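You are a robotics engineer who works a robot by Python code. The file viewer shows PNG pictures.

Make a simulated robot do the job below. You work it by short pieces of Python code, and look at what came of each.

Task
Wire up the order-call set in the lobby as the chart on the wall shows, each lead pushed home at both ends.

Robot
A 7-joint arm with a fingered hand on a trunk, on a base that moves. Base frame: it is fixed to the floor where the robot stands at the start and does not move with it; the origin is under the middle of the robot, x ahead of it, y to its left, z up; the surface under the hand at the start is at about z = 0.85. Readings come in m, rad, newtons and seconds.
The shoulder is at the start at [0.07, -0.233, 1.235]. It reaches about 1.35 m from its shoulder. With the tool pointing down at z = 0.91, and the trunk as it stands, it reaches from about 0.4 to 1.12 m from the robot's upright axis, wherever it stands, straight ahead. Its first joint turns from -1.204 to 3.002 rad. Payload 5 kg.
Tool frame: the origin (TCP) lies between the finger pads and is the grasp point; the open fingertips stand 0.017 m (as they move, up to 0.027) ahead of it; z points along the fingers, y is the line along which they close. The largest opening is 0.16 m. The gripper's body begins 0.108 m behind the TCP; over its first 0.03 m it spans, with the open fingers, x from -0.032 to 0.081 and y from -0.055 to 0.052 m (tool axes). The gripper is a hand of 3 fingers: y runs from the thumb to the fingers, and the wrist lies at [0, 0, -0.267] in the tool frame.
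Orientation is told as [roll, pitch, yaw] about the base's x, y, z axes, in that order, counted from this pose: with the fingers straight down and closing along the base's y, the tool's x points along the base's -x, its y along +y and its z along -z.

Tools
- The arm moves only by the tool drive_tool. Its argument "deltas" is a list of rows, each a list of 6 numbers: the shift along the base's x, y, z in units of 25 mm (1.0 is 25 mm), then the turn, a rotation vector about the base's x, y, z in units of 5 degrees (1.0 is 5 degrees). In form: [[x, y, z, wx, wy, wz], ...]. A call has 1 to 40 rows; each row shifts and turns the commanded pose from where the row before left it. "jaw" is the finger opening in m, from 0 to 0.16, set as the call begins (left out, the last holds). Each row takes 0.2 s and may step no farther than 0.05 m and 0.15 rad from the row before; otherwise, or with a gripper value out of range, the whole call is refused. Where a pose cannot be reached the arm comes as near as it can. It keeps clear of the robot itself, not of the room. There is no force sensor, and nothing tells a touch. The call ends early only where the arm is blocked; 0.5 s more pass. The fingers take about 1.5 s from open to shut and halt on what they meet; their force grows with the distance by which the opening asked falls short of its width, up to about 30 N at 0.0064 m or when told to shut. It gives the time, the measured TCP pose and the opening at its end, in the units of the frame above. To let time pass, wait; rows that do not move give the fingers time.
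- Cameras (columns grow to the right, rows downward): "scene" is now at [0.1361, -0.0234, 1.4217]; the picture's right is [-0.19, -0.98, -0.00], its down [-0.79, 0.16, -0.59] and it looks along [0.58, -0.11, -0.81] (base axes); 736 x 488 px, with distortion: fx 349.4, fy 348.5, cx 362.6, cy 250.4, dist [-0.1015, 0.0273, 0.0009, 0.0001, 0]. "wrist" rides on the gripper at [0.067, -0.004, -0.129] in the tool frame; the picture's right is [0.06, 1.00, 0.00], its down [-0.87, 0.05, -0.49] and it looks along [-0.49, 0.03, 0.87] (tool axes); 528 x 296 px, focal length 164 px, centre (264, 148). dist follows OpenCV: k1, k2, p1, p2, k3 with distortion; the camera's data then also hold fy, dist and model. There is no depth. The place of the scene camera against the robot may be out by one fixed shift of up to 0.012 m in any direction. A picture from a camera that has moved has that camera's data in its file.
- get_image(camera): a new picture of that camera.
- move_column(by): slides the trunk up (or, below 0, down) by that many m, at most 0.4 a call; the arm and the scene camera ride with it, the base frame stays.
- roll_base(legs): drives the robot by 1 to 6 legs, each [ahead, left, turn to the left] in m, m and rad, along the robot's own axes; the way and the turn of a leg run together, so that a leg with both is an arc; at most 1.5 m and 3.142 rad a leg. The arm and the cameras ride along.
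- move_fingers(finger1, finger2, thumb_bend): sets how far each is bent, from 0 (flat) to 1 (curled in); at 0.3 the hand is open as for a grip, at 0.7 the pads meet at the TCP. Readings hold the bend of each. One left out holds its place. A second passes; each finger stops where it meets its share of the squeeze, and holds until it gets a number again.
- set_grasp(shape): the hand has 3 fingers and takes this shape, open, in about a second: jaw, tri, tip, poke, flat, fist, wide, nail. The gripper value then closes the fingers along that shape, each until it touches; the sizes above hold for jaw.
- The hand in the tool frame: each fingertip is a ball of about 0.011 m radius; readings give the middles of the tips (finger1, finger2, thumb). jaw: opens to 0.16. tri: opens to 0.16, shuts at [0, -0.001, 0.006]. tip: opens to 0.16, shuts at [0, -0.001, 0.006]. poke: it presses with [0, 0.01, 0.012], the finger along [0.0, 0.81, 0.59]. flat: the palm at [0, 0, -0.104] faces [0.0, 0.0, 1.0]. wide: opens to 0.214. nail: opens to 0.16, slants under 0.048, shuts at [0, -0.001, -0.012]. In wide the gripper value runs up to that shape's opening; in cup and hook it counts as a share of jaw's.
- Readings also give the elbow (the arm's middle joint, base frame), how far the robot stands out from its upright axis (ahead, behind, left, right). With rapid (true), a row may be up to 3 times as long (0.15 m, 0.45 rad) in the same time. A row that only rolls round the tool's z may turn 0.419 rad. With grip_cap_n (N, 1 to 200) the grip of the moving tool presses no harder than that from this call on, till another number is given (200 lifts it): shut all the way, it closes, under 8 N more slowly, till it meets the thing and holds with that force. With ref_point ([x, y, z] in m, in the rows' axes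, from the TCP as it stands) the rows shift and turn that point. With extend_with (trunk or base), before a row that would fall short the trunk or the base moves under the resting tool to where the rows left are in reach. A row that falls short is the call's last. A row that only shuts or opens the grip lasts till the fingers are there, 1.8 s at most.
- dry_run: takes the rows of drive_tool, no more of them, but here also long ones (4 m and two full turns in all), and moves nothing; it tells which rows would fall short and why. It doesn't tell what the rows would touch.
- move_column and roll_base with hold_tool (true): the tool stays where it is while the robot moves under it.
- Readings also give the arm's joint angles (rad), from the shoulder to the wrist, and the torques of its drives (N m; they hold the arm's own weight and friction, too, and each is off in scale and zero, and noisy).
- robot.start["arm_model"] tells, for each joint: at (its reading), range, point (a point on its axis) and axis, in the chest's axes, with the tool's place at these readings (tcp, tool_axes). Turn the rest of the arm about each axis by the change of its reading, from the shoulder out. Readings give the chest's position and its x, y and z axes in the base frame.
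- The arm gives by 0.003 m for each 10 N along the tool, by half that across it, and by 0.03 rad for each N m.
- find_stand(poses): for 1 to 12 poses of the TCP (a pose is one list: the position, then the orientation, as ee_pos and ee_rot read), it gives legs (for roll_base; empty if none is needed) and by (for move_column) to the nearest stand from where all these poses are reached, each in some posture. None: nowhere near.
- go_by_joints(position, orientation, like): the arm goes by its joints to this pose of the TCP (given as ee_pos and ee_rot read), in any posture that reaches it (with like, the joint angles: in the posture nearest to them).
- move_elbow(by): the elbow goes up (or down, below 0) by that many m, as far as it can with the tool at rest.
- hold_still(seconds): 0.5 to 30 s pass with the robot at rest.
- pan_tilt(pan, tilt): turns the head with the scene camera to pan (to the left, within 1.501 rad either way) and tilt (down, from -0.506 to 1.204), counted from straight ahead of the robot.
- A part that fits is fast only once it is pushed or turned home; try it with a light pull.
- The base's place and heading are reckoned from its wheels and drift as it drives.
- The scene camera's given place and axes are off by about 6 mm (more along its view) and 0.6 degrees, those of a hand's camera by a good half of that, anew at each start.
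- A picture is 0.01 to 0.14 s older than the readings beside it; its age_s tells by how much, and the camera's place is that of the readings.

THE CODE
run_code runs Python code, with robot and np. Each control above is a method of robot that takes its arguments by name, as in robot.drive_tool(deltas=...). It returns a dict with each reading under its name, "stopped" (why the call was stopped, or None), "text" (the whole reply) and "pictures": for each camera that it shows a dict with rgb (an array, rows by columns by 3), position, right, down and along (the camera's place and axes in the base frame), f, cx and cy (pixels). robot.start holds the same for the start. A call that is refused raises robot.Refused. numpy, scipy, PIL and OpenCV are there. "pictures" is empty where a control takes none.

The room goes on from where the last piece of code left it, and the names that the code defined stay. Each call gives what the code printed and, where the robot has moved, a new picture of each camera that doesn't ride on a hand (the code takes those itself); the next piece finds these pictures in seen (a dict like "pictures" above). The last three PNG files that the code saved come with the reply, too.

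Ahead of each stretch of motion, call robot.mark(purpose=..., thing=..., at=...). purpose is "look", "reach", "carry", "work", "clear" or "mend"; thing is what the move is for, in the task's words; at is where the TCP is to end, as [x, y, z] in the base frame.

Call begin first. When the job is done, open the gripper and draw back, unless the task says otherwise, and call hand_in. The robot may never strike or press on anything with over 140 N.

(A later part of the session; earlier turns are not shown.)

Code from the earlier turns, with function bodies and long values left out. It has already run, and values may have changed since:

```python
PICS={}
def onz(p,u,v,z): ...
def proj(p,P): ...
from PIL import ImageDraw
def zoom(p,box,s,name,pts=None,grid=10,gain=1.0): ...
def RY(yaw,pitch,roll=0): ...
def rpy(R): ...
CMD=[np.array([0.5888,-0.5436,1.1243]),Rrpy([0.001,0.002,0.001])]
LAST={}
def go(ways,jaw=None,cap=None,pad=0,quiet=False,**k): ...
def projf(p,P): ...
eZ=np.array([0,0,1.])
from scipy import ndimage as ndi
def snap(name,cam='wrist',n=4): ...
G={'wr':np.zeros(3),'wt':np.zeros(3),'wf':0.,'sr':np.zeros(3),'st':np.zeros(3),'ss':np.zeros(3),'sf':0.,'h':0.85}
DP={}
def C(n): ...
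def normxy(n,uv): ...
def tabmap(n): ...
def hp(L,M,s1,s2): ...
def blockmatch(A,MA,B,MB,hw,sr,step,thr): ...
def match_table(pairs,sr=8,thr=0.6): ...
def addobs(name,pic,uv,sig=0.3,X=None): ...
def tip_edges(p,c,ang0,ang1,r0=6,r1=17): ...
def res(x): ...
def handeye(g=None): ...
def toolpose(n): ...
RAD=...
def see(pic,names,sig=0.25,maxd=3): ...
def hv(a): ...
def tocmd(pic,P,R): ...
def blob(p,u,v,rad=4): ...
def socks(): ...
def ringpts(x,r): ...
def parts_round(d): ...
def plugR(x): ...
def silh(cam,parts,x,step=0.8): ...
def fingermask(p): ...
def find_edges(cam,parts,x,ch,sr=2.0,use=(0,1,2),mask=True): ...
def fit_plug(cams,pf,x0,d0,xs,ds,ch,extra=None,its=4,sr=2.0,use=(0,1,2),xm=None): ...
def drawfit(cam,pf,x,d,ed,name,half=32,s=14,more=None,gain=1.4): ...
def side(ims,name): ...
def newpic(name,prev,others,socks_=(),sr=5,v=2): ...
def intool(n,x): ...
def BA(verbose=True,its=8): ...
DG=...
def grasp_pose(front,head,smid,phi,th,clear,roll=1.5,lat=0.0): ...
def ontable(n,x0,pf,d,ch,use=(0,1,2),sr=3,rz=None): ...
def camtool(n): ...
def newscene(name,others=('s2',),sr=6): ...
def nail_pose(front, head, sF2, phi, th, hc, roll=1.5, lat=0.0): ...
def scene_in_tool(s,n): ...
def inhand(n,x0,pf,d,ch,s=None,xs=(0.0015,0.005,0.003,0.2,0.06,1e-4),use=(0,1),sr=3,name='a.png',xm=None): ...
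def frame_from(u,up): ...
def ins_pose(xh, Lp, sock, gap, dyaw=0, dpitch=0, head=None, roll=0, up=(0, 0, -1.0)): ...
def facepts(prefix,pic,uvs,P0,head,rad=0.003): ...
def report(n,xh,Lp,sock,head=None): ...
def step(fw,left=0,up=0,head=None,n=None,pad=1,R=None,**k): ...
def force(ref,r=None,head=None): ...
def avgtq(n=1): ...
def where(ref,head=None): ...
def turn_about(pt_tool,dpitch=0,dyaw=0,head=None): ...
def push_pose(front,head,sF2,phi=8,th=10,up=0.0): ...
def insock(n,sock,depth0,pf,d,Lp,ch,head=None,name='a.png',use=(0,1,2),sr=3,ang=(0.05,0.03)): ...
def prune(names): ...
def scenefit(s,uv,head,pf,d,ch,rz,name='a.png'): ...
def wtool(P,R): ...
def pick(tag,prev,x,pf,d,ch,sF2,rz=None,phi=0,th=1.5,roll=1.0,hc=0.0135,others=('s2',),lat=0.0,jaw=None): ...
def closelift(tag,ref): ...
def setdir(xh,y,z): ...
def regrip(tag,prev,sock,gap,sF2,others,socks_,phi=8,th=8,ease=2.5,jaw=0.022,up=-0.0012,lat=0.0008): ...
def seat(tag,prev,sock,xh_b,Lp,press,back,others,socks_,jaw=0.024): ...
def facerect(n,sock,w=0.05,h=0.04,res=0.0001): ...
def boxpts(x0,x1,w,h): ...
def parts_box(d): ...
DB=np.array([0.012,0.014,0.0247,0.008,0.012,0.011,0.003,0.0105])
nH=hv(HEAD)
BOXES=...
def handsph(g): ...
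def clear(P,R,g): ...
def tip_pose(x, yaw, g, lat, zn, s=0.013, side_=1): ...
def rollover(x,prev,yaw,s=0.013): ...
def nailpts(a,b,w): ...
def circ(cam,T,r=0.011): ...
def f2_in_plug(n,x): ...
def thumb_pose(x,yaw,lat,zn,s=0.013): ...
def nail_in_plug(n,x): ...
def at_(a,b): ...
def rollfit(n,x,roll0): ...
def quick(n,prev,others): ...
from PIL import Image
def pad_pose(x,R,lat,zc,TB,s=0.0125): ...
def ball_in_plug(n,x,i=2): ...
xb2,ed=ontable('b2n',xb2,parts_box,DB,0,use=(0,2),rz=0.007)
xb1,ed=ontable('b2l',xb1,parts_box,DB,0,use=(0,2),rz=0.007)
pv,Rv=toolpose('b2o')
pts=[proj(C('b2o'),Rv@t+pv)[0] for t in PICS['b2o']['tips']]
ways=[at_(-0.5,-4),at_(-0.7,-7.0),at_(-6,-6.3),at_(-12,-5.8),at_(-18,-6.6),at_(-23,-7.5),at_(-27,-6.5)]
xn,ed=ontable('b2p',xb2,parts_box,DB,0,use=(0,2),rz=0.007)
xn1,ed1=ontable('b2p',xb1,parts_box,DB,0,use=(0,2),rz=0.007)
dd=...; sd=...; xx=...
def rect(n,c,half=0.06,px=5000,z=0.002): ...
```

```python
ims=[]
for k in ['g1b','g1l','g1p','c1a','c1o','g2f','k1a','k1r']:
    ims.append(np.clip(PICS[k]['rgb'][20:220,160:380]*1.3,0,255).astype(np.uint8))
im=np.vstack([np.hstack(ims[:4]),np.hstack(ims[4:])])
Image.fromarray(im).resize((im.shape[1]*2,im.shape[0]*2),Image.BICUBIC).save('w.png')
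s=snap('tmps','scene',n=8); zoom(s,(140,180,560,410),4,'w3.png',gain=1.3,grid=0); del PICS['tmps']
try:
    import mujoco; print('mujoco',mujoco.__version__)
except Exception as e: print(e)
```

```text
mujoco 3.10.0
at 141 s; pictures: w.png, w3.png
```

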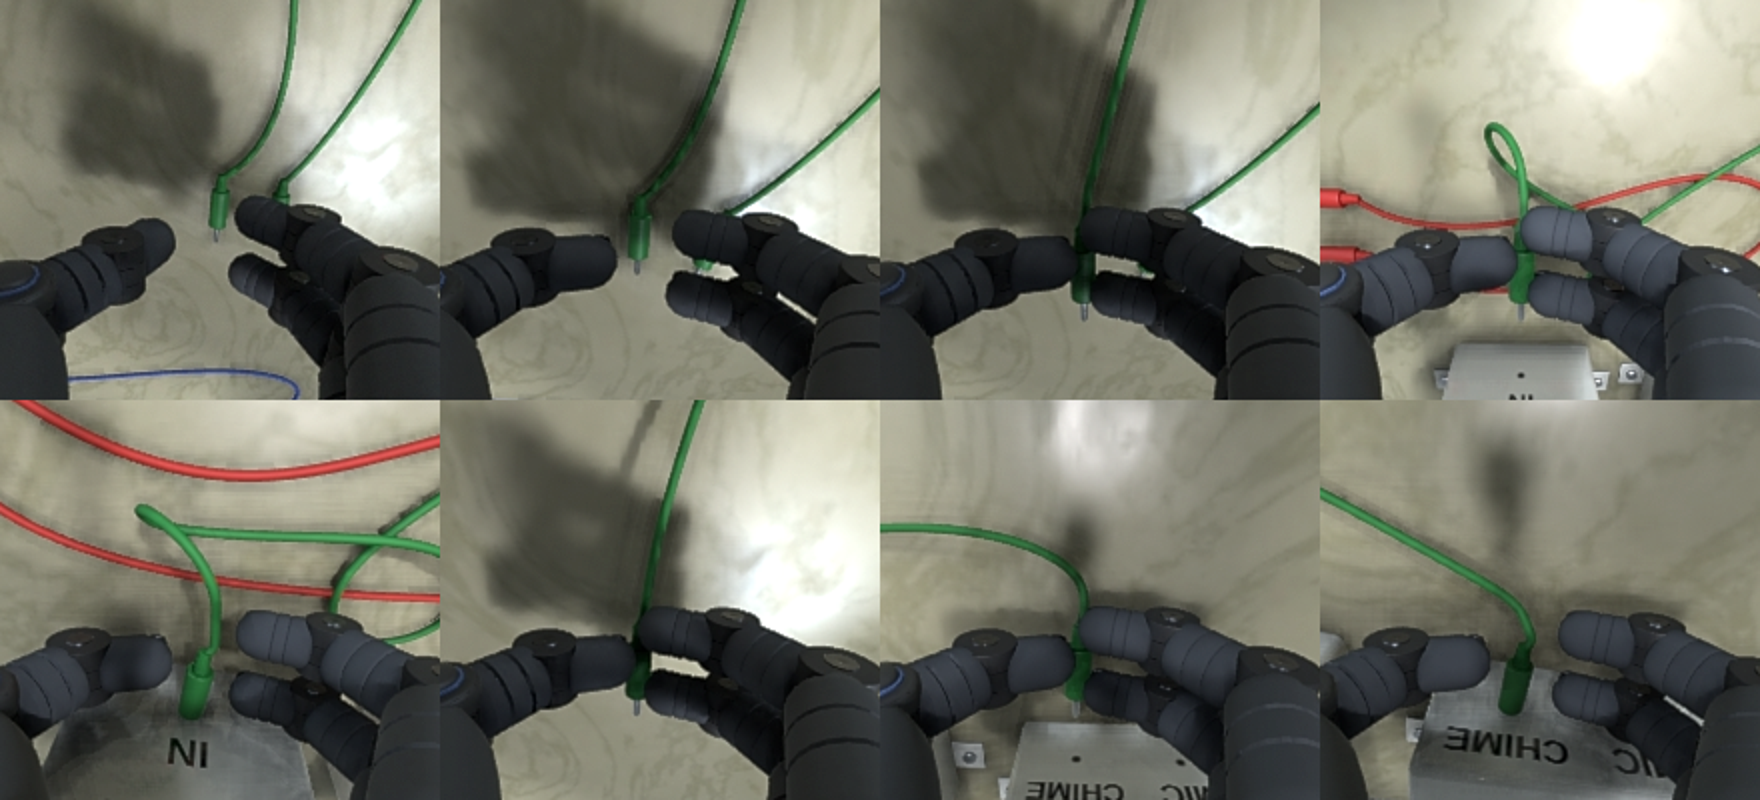

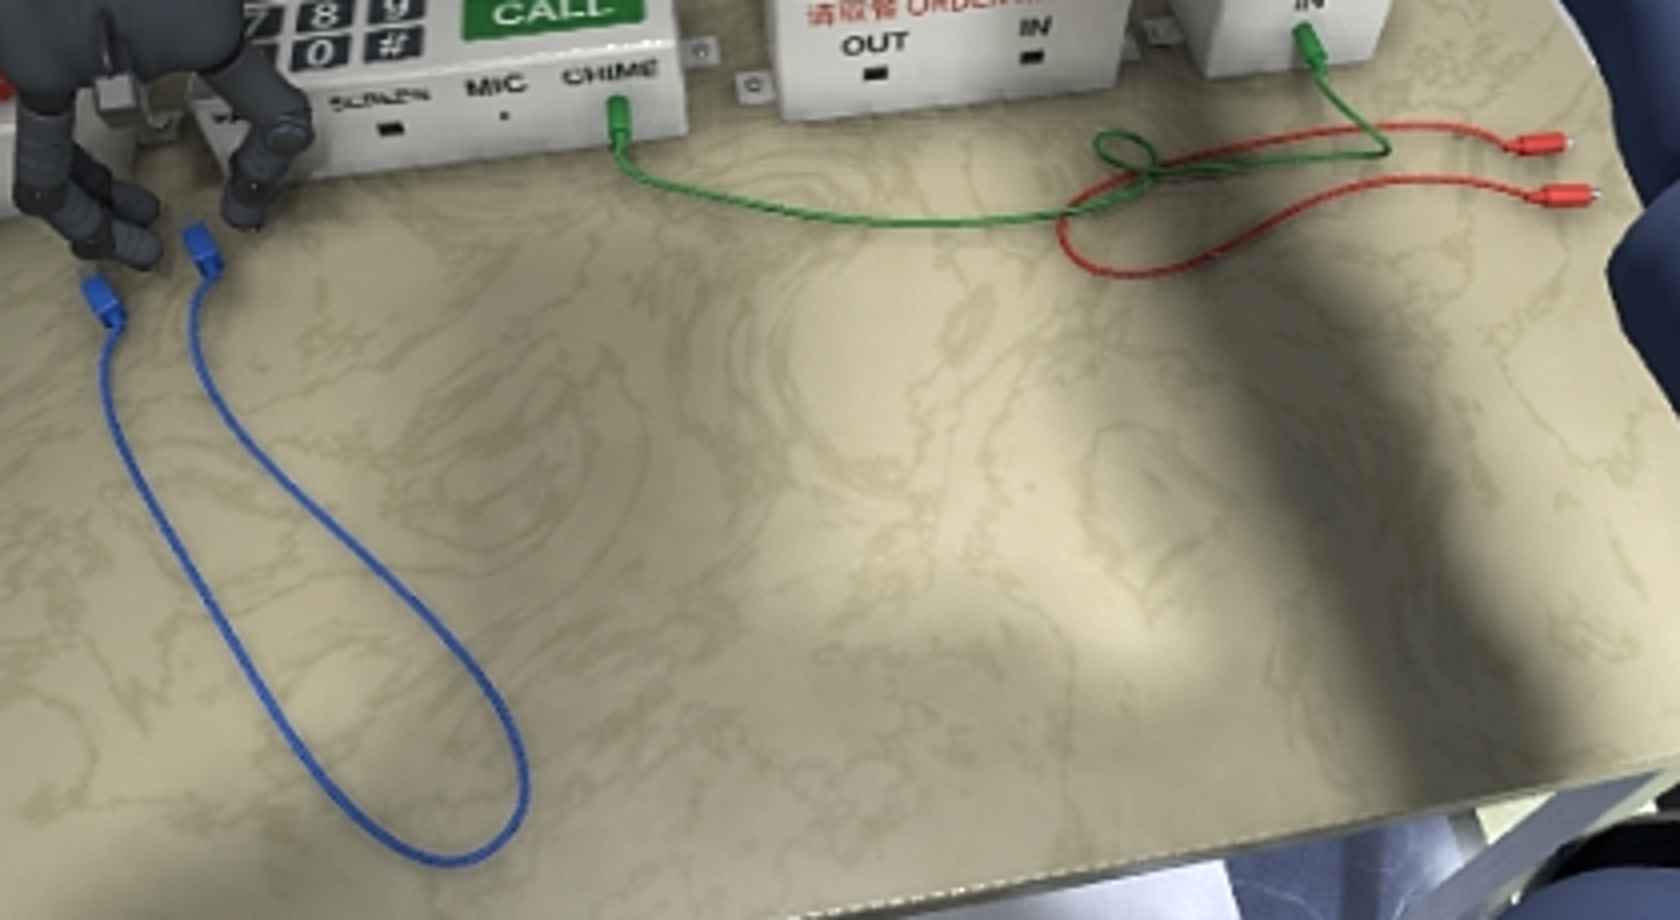

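```python
print(DG,RAD,BOXES)
xb2=xn; xb1=xn1; hd2=np.degrees(xb2[3]); lb=hv(hd2+90)
Rp=RY(hd2+6,2,2); TB=np.array([0,-0.0203,0.005])
P,R=pad_pose(xb2,Rp,-2,25+5,TB,s=0.019); Pc,Rc=tocmd('b2p',P,R)
Pe,_=pad_pose(xb2,Rp,-28.5,12,TB,s=0.019)
print(Pc,clear(P,R,0.017),clear(Pe,R,0.017))
# thumb's middle joint in the tip shape, against the keypad's face
J=R@np.array([0,-0.051,-0.059])+Pe; print('thumb joint clear mm',(0.6986-J@nH-0.016*abs(R[:,0]@nH)-0.014*abs(R[:,1]@nH))*1e3)
robot.mark(purpose='mend',thing='blue plug (roll it flat)',at=Pc.tolist())
go([(CMD[0]+[0,0,0.010]+0.002*lb,CMD[1]),(Pc+[0,0,0.004]-0.006*lb,Rc),(Pc,Rc)],jaw=0.017,v=0.008,w=0.08,pad=1,smooth=1)
newpic('b2q','b2p',['b2a'],v=0)
print(np.round(np.array(LAST['fingertips'])*1e3,1),LAST['bend'])
for i in range(3): qb=ball_in_plug('b2q',xb2,i)
tq0=np.array(LAST['joint torques'])
zoom(PICS['b2q'],(150,70,390,210),7,'w.png',gain=2.0,grid=10,pts=[proj(C('b2q'),xb2[:3]+plugR(xb2)@np.array(v))[0] for v in [(-0.0247,0.006,0.007),(-0.0247,-0.006,0.007),(0,0.006,0.007),(0,-0.006,0.007),(-0.0352,0,0)]])
```

```text
[0.006  0.0249 0.0018 0.0138 0.0033 0.0107] {'charger': 0.0035, 'pagers': 0.0035, 'kscreen': 0.008, 'mic': 0.0025, 'kchime': 0.0025, 'sout': 0.008, 'screen': 0.008, 'chime': 0.0025, 'dot0': 0.0032, 'dot1': 0.0032, 'dot2': 0.0032, 'dot3': 0.0032, 'dot4': 0.0032, 'dot5': 0.0032} {'keypad': (0.007, 0.264, 0.076), 'charger': (0.329, 0.447, 0.068), 'screen': (-0.241, -0.046, 0.188), 'chime': (-0.404, -0.299, 0.162), 'pagers': (0.345, 0.435, 0.13)}
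[0.6714 0.2004 0.8858] (np.float64(15.3), 'keypad', [0.0, -66.0, -56.0]) (np.float64(1.5), 'keypad', [0.0, -66.0, -56.0])
thumb joint clear mm 3.8250474976001465
t 142.8 stop None pos [0.6706, 0.2007, 0.8864] rot° [ 1.95 -2.35 22.4 ] gap 0.0168 
 q [1.871, 0.035, -1.916, 1.733, -1.152, 0.209, 1.309] tq [48.26, 4.14, 16.8, -6.75, 0.23, 0.41, 0.26] 
 tips [[0.0149, 0.0191, 0.0061], [-0.0148, 0.0197, 0.0062], [-0.0004, -0.0191, 0.0053]] err mm [-0.8  0.3  0.6] chest [0.0065, -0.0018, 1.2365]
Traceback (most recent call last):
  File "code87", line 11, in <module>
    newpic('b2q','b2p',['b2a'],v=0)
    ~~~~~~^^^^^^^^^^^^^^^^^^^^^^^^^
  File "code20", line 7, in newpic
    match_table([(name,n) for n in [prev]+others],sr=sr)
    ~~~~~~~~~~~^^^^^^^^^^^^^^^^^^^^^^^^^^^^^^^^^^^^^^^^^
  File "code15", line 69, in match_table
    L,M,px,O=tabmap(n); cache[n]=(hp(L,M,1.2,5),M,px,O)
             ~~~~~~^^^
  File "code15", line 33, in tabmap
    L=rect(p,O,-eL,-nI,*TN,RES,np.log(p['rgb'][...,2].astype(np.float32)*0.7+p['rgb'][...,1]*0.3+5).astype(np.float32))
TypeError: rect() takes from 2 to 5 positional arguments but 8 were given
at 143 s; pictures: scene
```

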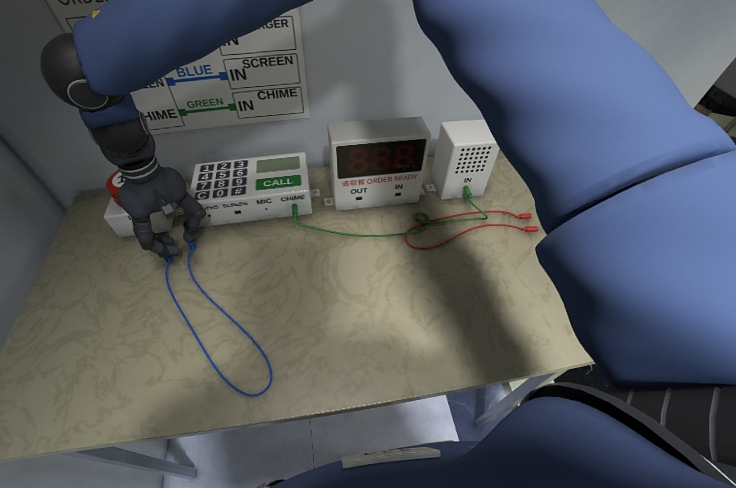

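```python
import linecache,re,ast
toprect=rect
found=[]
for i in range(1,88):
    src=''.join(linecache.getlines('code%d'%i))
    if re.search(r'^def rect\(',src,re.M):
        for nd in ast.parse(src).body:
            if isinstance(nd,ast.FunctionDef) and nd.name=='rect': found.append((i,ast.get_source_segment(src,nd)))
for i,s_ in found: print(i,s_,'\n')
```

```text
14 def rect(p,O,e1,e2,n1,n2,res,img=None,interp=cv2.INTER_CUBIC):
    jj,ii=np.meshgrid(np.arange(n1),np.arange(n2))
    P=O+res*(jj[...,None]*e1+ii[...,None]*e2)
    u,v=projf(p,P)
    return cv2.remap(p['rgb'] if img is None else img,u.astype(np.float32),v.astype(np.float32),interp,borderValue=0) 

85 def rect(n,c,half=0.06,px=5000,z=0.002):
    g=np.arange(-half,half,1/px); X,Y=np.meshgrid(c[0]-g,c[1]-g,indexing='ij'); P=np.c_[X.ravel(),Y.ravel(),np.full(X.size,G['h']+z)]
    uv=np.c_[projf(C(n),P)].astype(np.float32).reshape(*X.shape,2)
    import cv2
    return np.clip(cv2.remap(PICS[n]['rgb'],uv[...,0],uv[...,1],cv2.INTER_CUBIC)*1.5,0,255).astype(np.uint8) 

at 143 s; pictures: none, as the robot has not moved
```

```python
exec(found[0][1],globals())
newpic('b2q','b2p',['b2a'],v=0)
print(np.round(np.array(LAST['fingertips'])*1e3,1),LAST['bend'])
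for i in range(3): qb=ball_in_plug('b2q',xb2,i)
tq0=np.array(LAST['joint torques'])
zoom(PICS['b2q'],(150,70,390,210),7,'w.png',gain=2.0,grid=10,pts=[proj(C('b2q'),xb2[:3]+plugR(xb2)@np.array(v))[0] for v in [(-0.0247,0.006,0.007),(-0.0247,-0.006,0.007),(0,0.006,0.007),(0,-0.006,0.007),(-0.0352,0,0)]])
```

```text
b2q b2p 62 med shift [-1.4  1.5] | b2q b2a 88 med shift [-1.4  1.6] | 
tool vis [0.6705 0.1995 0.8851] [ 1.93 -2.19 22.4 ] tips clear mm [19.8 20.9 19.9]
[[ 14.9  19.1   6.1]
 [-14.8  19.7   6.2]
 [ -0.4 -19.1   5.3]] [0.66, 0.66, 0.66]
ball 0 (axial, lateral, height): [-38.4  35.6  30.8]
ball 1 (axial, lateral, height): [-8.9 39.2 31.9]
ball 2 (axial, lateral, height): [-19.2  -0.8  30.9]
at 143 s; pictures: w.png
```

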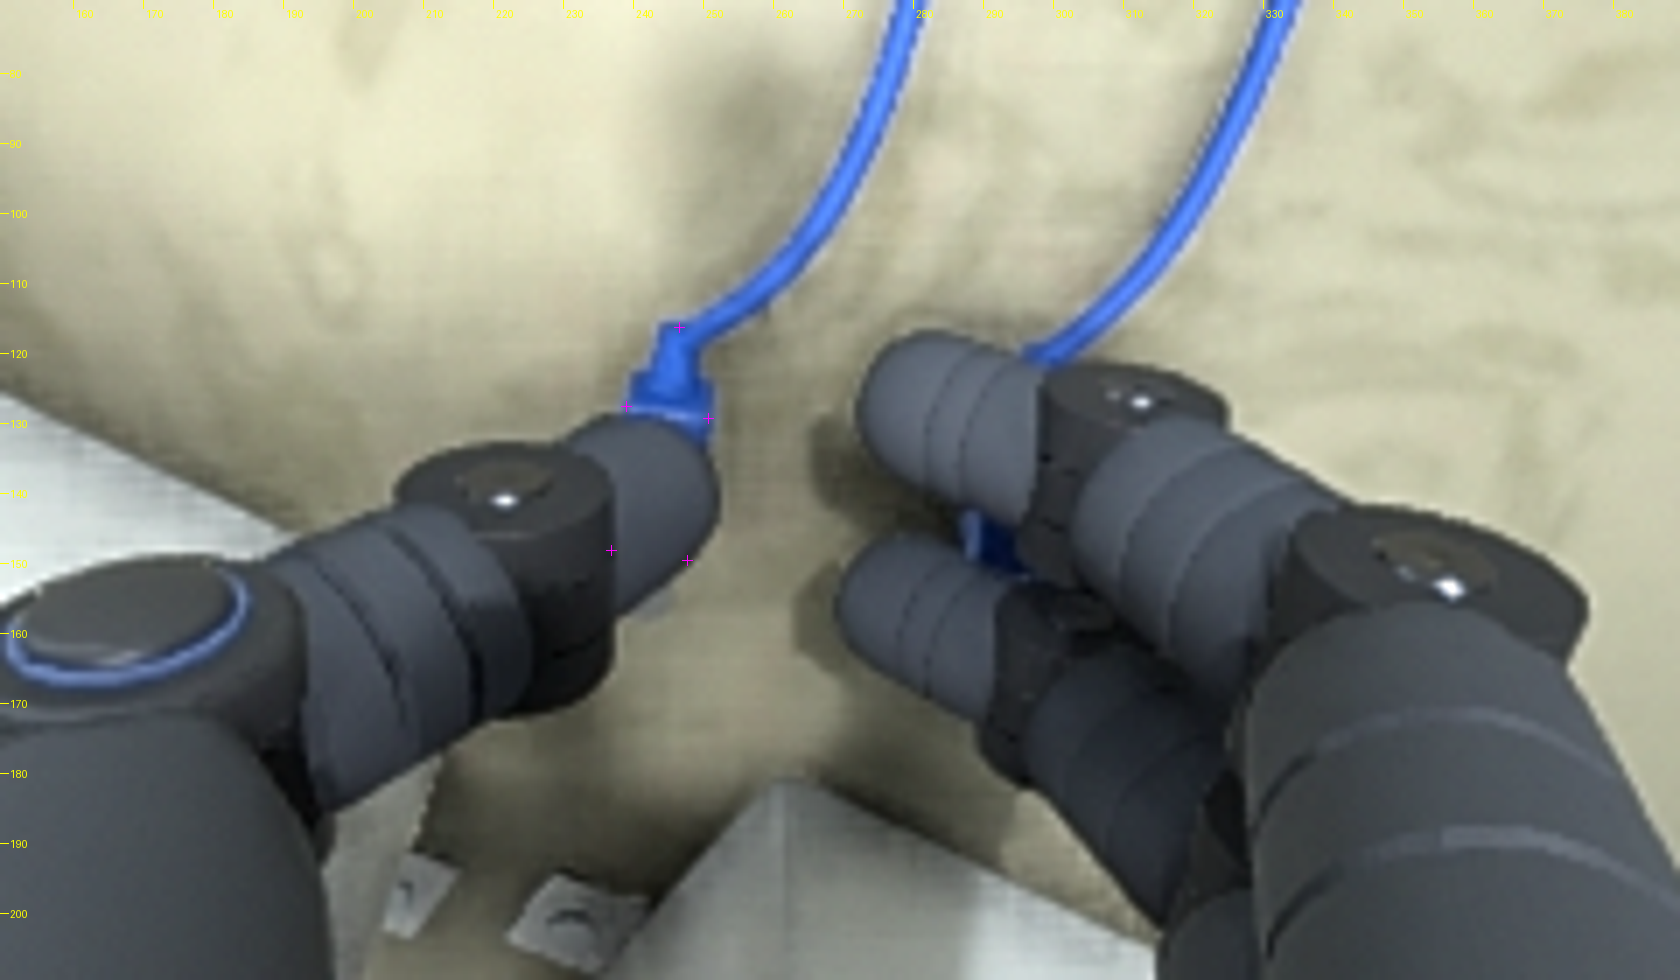

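```python
P0=CMD[0].copy(); Rk=CMD[1].copy(); fb=hv(hd2)
def at2(y,z,back=0): return (P0+(y-qb[1])/1e3*lb+(z-qb[2])/1e3*eZ-back/1e3*fb,Rk)
w1=[at2(-1.6,26.5),at2(-2,22.8),at2(-6,23.3),at2(-12,23.2,0.3),at2(-18,20.8,0.6)]
w2=[at2(-23,17,1.0),at2(-27,13.0,1.5),at2(-27.8,12.4,1.5)]
robot.mark(purpose='work',thing='blue plug (roll it flat)',at=w2[-1][0].tolist())
go(w1,v=0.003,ease=False,quiet=True); snap('b2r',n=1); L1=dict(LAST)
go(w2,v=0.003,ease=False,pad=1); snap('b2s0',n=1)
force(tq0,L1,head=hd2); force(tq0,head=hd2)
DP['b2r']=DP['b2q'].copy()
newpic('b2s','b2q',['b2a'],v=0); match_table([('b2r','b2q'),('b2r','b2s')],sr=6); BA(0)
ball_in_plug('b2r',xb2)
for i in range(3): ball_in_plug('b2s',xb2,i)
side([zoom(PICS[k],(215,95,305,180),7,None,gain=2.0,grid=10) for k in ['b2r','b2s0','b2s']],'w.png'); del PICS['b2s0']
```

```text
t 146.6 stop None pos [0.6779, 0.1746, 0.8688] rot° [ 1.95 -2.35 22.4 ] gap 0.0177 
 q [1.859, 0.073, -1.944, 1.756, -1.133, 0.185, 1.29] tq [47.32, 3.6, 15.21, -6.95, -0.21, 0.7, 0.15] 
 tips [[0.0149, 0.0191, 0.0061], [-0.0148, 0.0197, 0.0062], [0.0002, -0.019, 0.004]] err mm [0.3 0.4 1.5] chest [0.005, -0.0014, 1.2353]
hand pushes: forward -0.1 left 0.9 up -1.2 N
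hand pushes: forward -0.9 left -1.0 up -1.7 N
b2s b2q 83 med shift [ 1.1 -1.5] | b2s b2a 86 med shift [ 1.2 -1.4] | 
tool vis [0.6771 0.1729 0.8674] [ 1.95 -2.2  22.41] tips clear mm [2.2 3.2 3.5]
b2r b2q 92 med shift [-1.1 -0.2] | b2r b2s 91 med shift [-1.1 -0.3] | 
ball 2 (axial, lateral, height): [-21.3 -21.8  20.7]
ball 0 (axial, lateral, height): [-39.6   8.3  13.2]
ball 1 (axial, lateral, height): [-10.2  12.   14.2]
ball 2 (axial, lateral, height): [-21.1 -28.1  14.6]
at 147 s; pictures: scene, w.png
```

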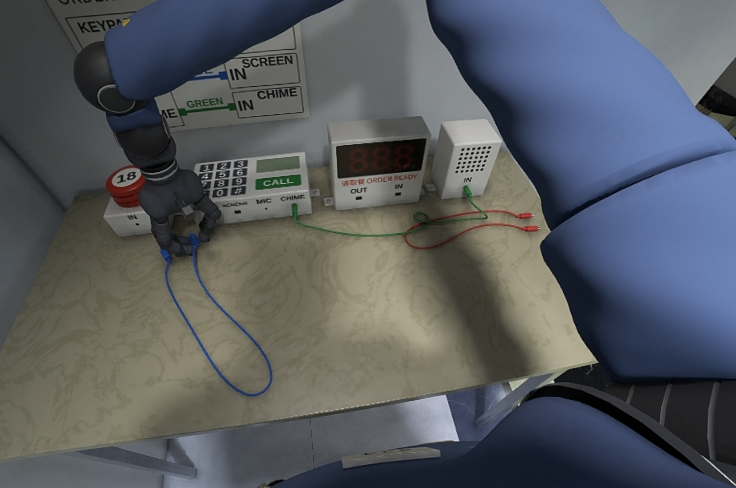

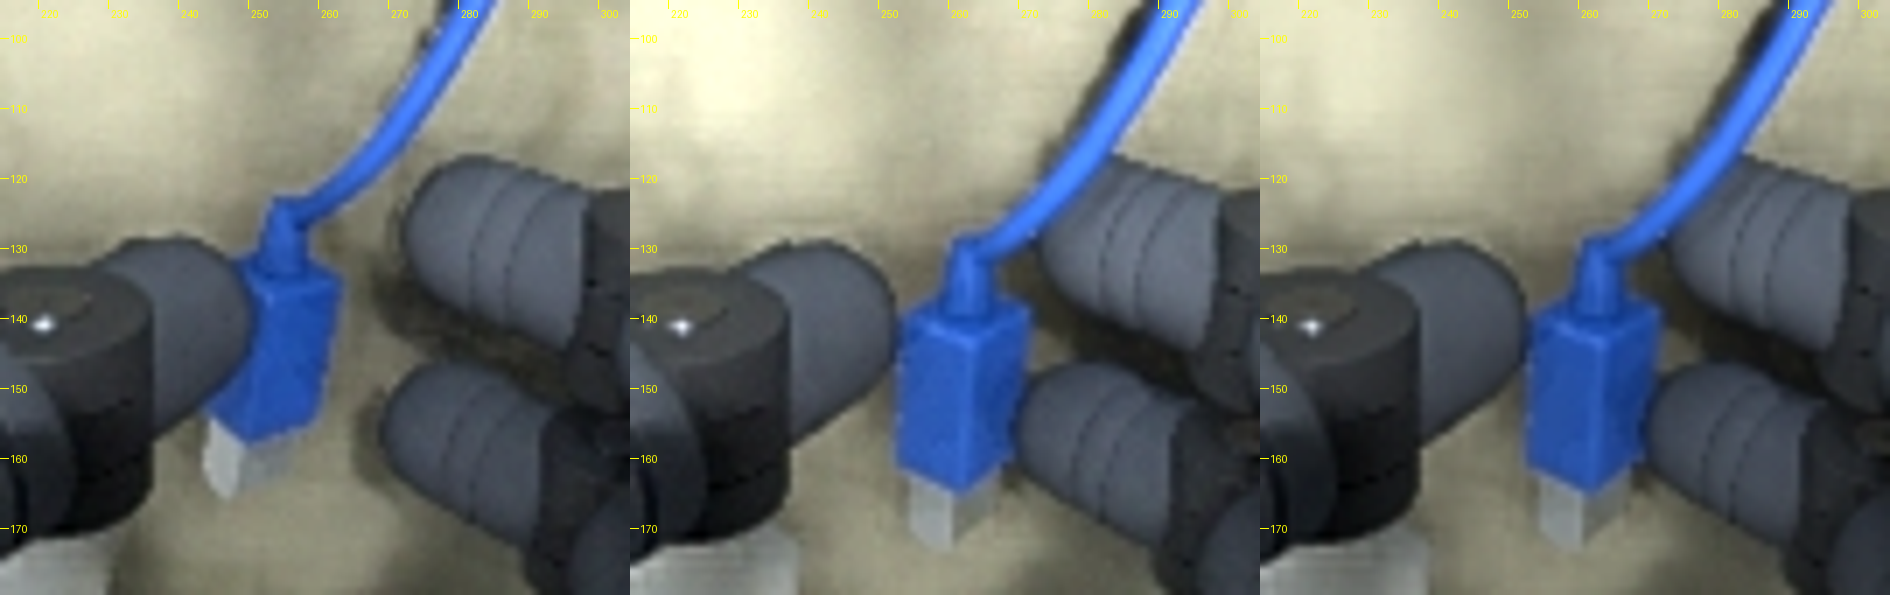

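```python
def rollfit2(n,x,roll0,shift=0,dyaw=0,ax=0,d=None):
    d=DB if d is None else d
    x0=x.copy(); th_=np.radians(roll0); l_=hv(np.degrees(x[3])+90)
    x0[:3]=x[:3]*[1,1,0]+[0,0,G['h']]+ax/1e3*hv(np.degrees(x[3]))+(shift/1e3-0.006+0.006*np.cos(th_)-0.007*np.sin(th_))*l_+(0.006*np.sin(th_)+0.007*np.cos(th_))*eZ; x0[5]=th_; x0[3]+=np.radians(dyaw)
    xx,_,ED,sd=fit_plug([C(n)],parts_box,x0,d,[0.003]*3+[0.1,0.003,0.1],[1e-5]*8,0,extra=lambda z:[(z[2]-G['h']-0.006*abs(np.sin(z[5]))-0.007*abs(np.cos(z[5])))/0.0002],use=(0,2),sr=2.5,its=6)
    return xx,ED[0]
def wire(n,x,box,s=12,d=None):
    d=DB if d is None else d
    im=zoom(PICS[n],box,s,None,gain=2.0); dr=ImageDraw.Draw(im); R=plugR(x)
    def pt(v): q=proj(C(n),x[:3]+R@np.array(v))[0]; return ((q[0]-box[0]+.5)*s,(q[1]-box[1]+.5)*s)
    for (w,h,a,b,col) in[(d[0],d[1],0,-d[2],(255,0,255)),(d[3],d[4],0,d[5],(255,255,0))]:
        cs=[(w/2,h/2),(-w/2,h/2),(-w/2,-h/2),(w/2,-h/2)]
        for i in range(4):
            dr.line([pt((a,*cs[i])),pt((b,*cs[i]))],fill=col)
            for e in(a,b): dr.line([pt((e,*cs[i])),pt((e,*cs[(i+1)%4]))],fill=col)
    dr.line([pt((-d[2],0,0)),pt((-d[2]-d[7],0,0))],fill=(0,255,255))
    return im
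ims=[]
for n,r0,sh,dy in[('b2r',52,-3,-3),('b2s',38,0,3)]:
    xx,ed=rollfit2(n,xb2,r0,sh,dy); th=xx[5]
    piv=xx[:3]+plugR(xx)@np.array([-0.012,-0.006,-0.007])
    print(n,'roll',np.degrees(th).round(1),'head',np.degrees(xx[3]).round(1),'front',((xx[:3]-xb2[:3])@plugR(xb2)*1e3).round(1),'pivot',((piv-xb2[:3])@plugR(xb2)*1e3).round(1))
    ims.append(wire(n,xx,(232,112,292,178),14))
xcur=xx
side(ims,'w.png')
s=snap('s18','scene',n=8); c=proj(s,xcur[:3])[0]
zoom(s,(int(c[0]-40),int(c[1]-30),int(c[0]+40),int(c[1]+60)),12,'w3.png',gain=1.5,grid=10)
```

```text
b2r roll 50.2 head 16.1 front [-0.  -7.8  2.1] pivot [-12.   -6.2  -7. ]
b2s roll 36.1 head 22.6 front [ 1.2 -6.2  2.2] pivot [-10.6  -8.2  -7. ]
at 147 s; pictures: w.png, w3.png
```

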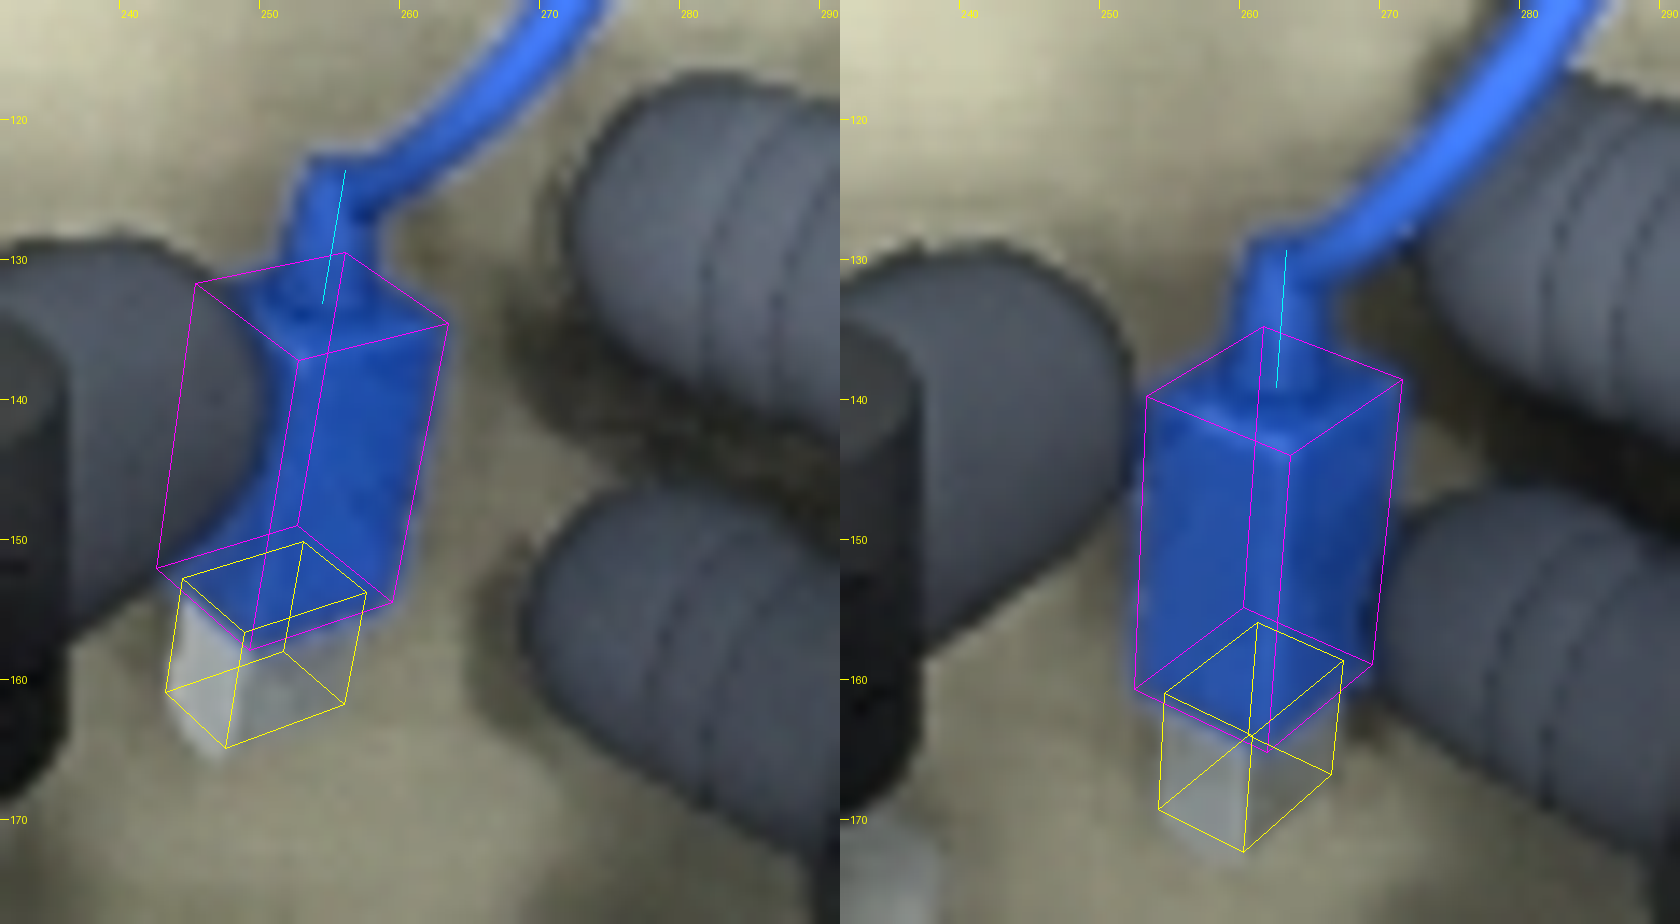

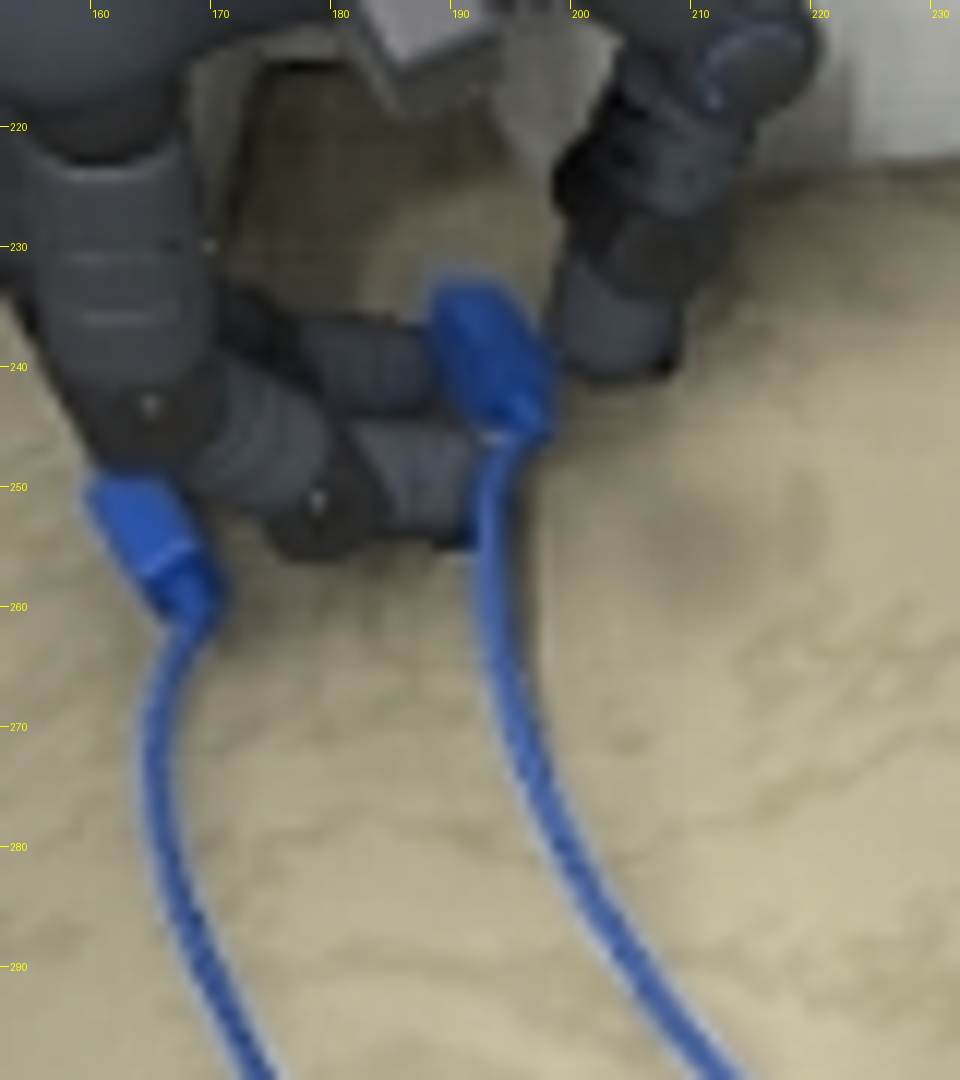

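```python
print(L1['fingertips'],L1['ee_pos'],np.degrees(L1['ee_rot']),PICS['b2r']['cmd'][0],toolpose('b2r')[0],np.degrees(rpy(toolpose('b2r')[1])))
print(np.round(np.array(L1['joint torques'])-tq0,2))
for i in range(3): ball_in_plug('b2s',xcur,i)
print(xcur)
# cord height next to the plug from wrist + scene
zoom(PICS['b2s'],(200,0,400,180),6,'w.png',gain=1.8,grid=10)
print(robot.start['text'][:1500])
```

```text
[[0.0149, 0.0191, 0.0061], [-0.0148, 0.0197, 0.0062], [0.0002, -0.0222, 0.0066]] [0.6741, 0.1837, 0.8782] [ 1.8335 -2.3491 22.4026] [0.6756 0.1838 0.8757] [0.6738 0.1818 0.8764] [ 1.8862 -2.2099 22.367 ]
[-0.69 -1.04 -0.29 -0.51  0.31  0.18 -0.06]
ball 0 (axial, lateral, height): [-39.1  18.7  13.2]
ball 1 (axial, lateral, height): [-9.4 19.3 14.2]
ball 2 (axial, lateral, height): [-24.5 -19.4  14.6]
[ 0.6994  0.1829  0.8575  0.3937 -0.0011  0.6301]
clock: 0.0
ee_pos: [0.5886, -0.5435, 1.1242]
ee_rot: [0.001, 0.002, 0.001]
finger_gap: 0.1598
shape: jaw
bend: [0.3, 0.3, 0.3]
fingertips: [[0.0149, 0.0897, 0.0069], [-0.0148, 0.0904, 0.0069], [-0.0002, -0.0925, 0.0056]]
joint angles: [-0.171, 2.332, 0.11, 2.028, -1.091, 0.602, 0.721]
joint torques: [22.73, 33.59, 12.74, -13.01, 0.13, 0.61, 0.14]
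elbow: [0.1724, -0.6398, 1.6128]
trunk travel left (down, up): [-0.625, 0.315]
robot x, y, heading: [-0.0009, -0.003, 0.001]
stands out: [0.652, 0.28, 0.28, 0.745]
chest position: [0.003, -0.0061, 1.2349]
chest axes: [[1.0, 0.0, -0.0027], [0.0, 1.0, 0.0052], [0.0027, -0.0052, 1.0]]
head pan, tilt: [-0.192, 0.941]
at 147 s; pictures: w.png
```

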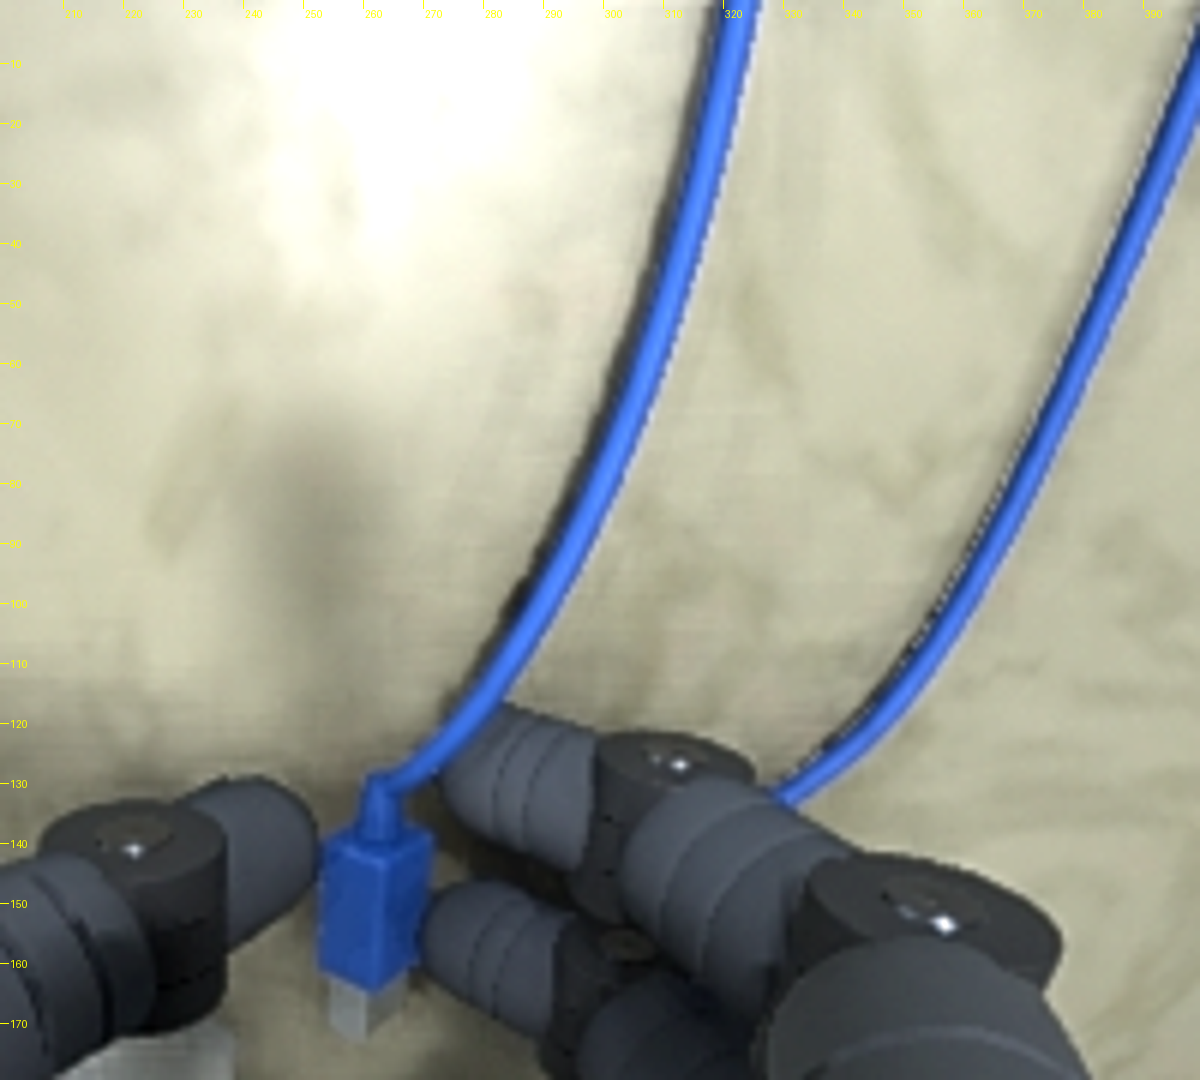

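```python
import mujoco
# cord path of b2 when it lay upright (picture b2l), in the plug's frame
def cordpath(n,x,L=0.17,ds=0.005,z=0.0035):
    rgb=PICS[n]['rgb'].astype(np.float32); bl=(rgb[...,2]-rgb[...,0])/(rgb.sum(2)+1)
    p=x[:3]+plugR(x)@np.array([-0.034,0,0]); a=x[3]+np.pi-np.radians(50); out=[p.copy()]
    for i in range(int(L/ds)):
        best=None
        for da in np.radians(np.arange(-16,17,2)):
            q=p+ds*np.array([np.cos(a+da),np.sin(a+da),0]); q[2]=G['h']+max(z-0.0015,0.007-0.0006*(i+1)); uv=proj(C(n),q)[0]
            if not(1<uv[0]<526 and 1<uv[1]<294): continue
            v=ndi.map_coordinates(bl,[[uv[1]],[uv[0]]],order=1)[0]
            if best is None or v>best[0]: best=(v,da,q)
        if best is None or best[0]<0.05: break
        a+=best[1]; p=best[2]; out.append(p.copy())
    return (np.array(out)-x[:3])@plugR(x)
cp=cordpath('b2q',xb2); print((cp*1e3).round(1)[:,:2].tolist())
cp1=cordpath('b2l',xb1); print((cp1*1e3).round(1)[:,:2].tolist())
s=PICS['s18']; 
for uv in [(193,262),(198,281),(210,299),(232,320),(255,345),(270,375)]:
    q=onz(C('s17'),uv,G['h']+0.002); print(((np.ravel(q)-xb2[:3])@plugR(xb2)*1e3).round(0))
```

```text
[[-34.0, -0.0], [-36.0, 4.6], [-39.2, 8.4], [-43.0, 11.7], [-46.7, 15.1], [-51.1, 17.4], [-55.9, 18.6], [-60.5, 20.7], [-65.4, 21.7], [-70.3, 22.8], [-75.2, 23.6], [-80.2, 23.5], [-85.2, 24.1], [-90.2, 24.0], [-95.2, 24.1], [-100.2, 24.3], [-105.1, 23.8], [-110.0, 22.8], [-115.0, 22.4], [-120.0, 21.9], [-124.8, 20.7], [-129.8, 20.2]]
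[[-34.0, 0.0], [-36.5, 4.3], [-39.6, 8.3], [-43.6, 11.2], [-47.7, 14.1], [-52.1, 16.5], [-56.6, 18.7], [-61.0, 21.0], [-65.8, 22.4], [-70.6, 23.6], [-75.5, 24.8], [-80.4, 26.0], [-85.3, 26.4], [-90.3, 26.7], [-95.2, 27.9], [-100.2, 28.5]]
Traceback (most recent call last):
  File "code93", line 20, in <module>
    q=onz(C('s17'),uv,G['h']+0.002); print(((np.ravel(q)-xb2[:3])@plugR(xb2)*1e3).round(0))
TypeError: onz() missing 1 required positional argument: 'z'
at 147 s; pictures: none, as the robot has not moved
```

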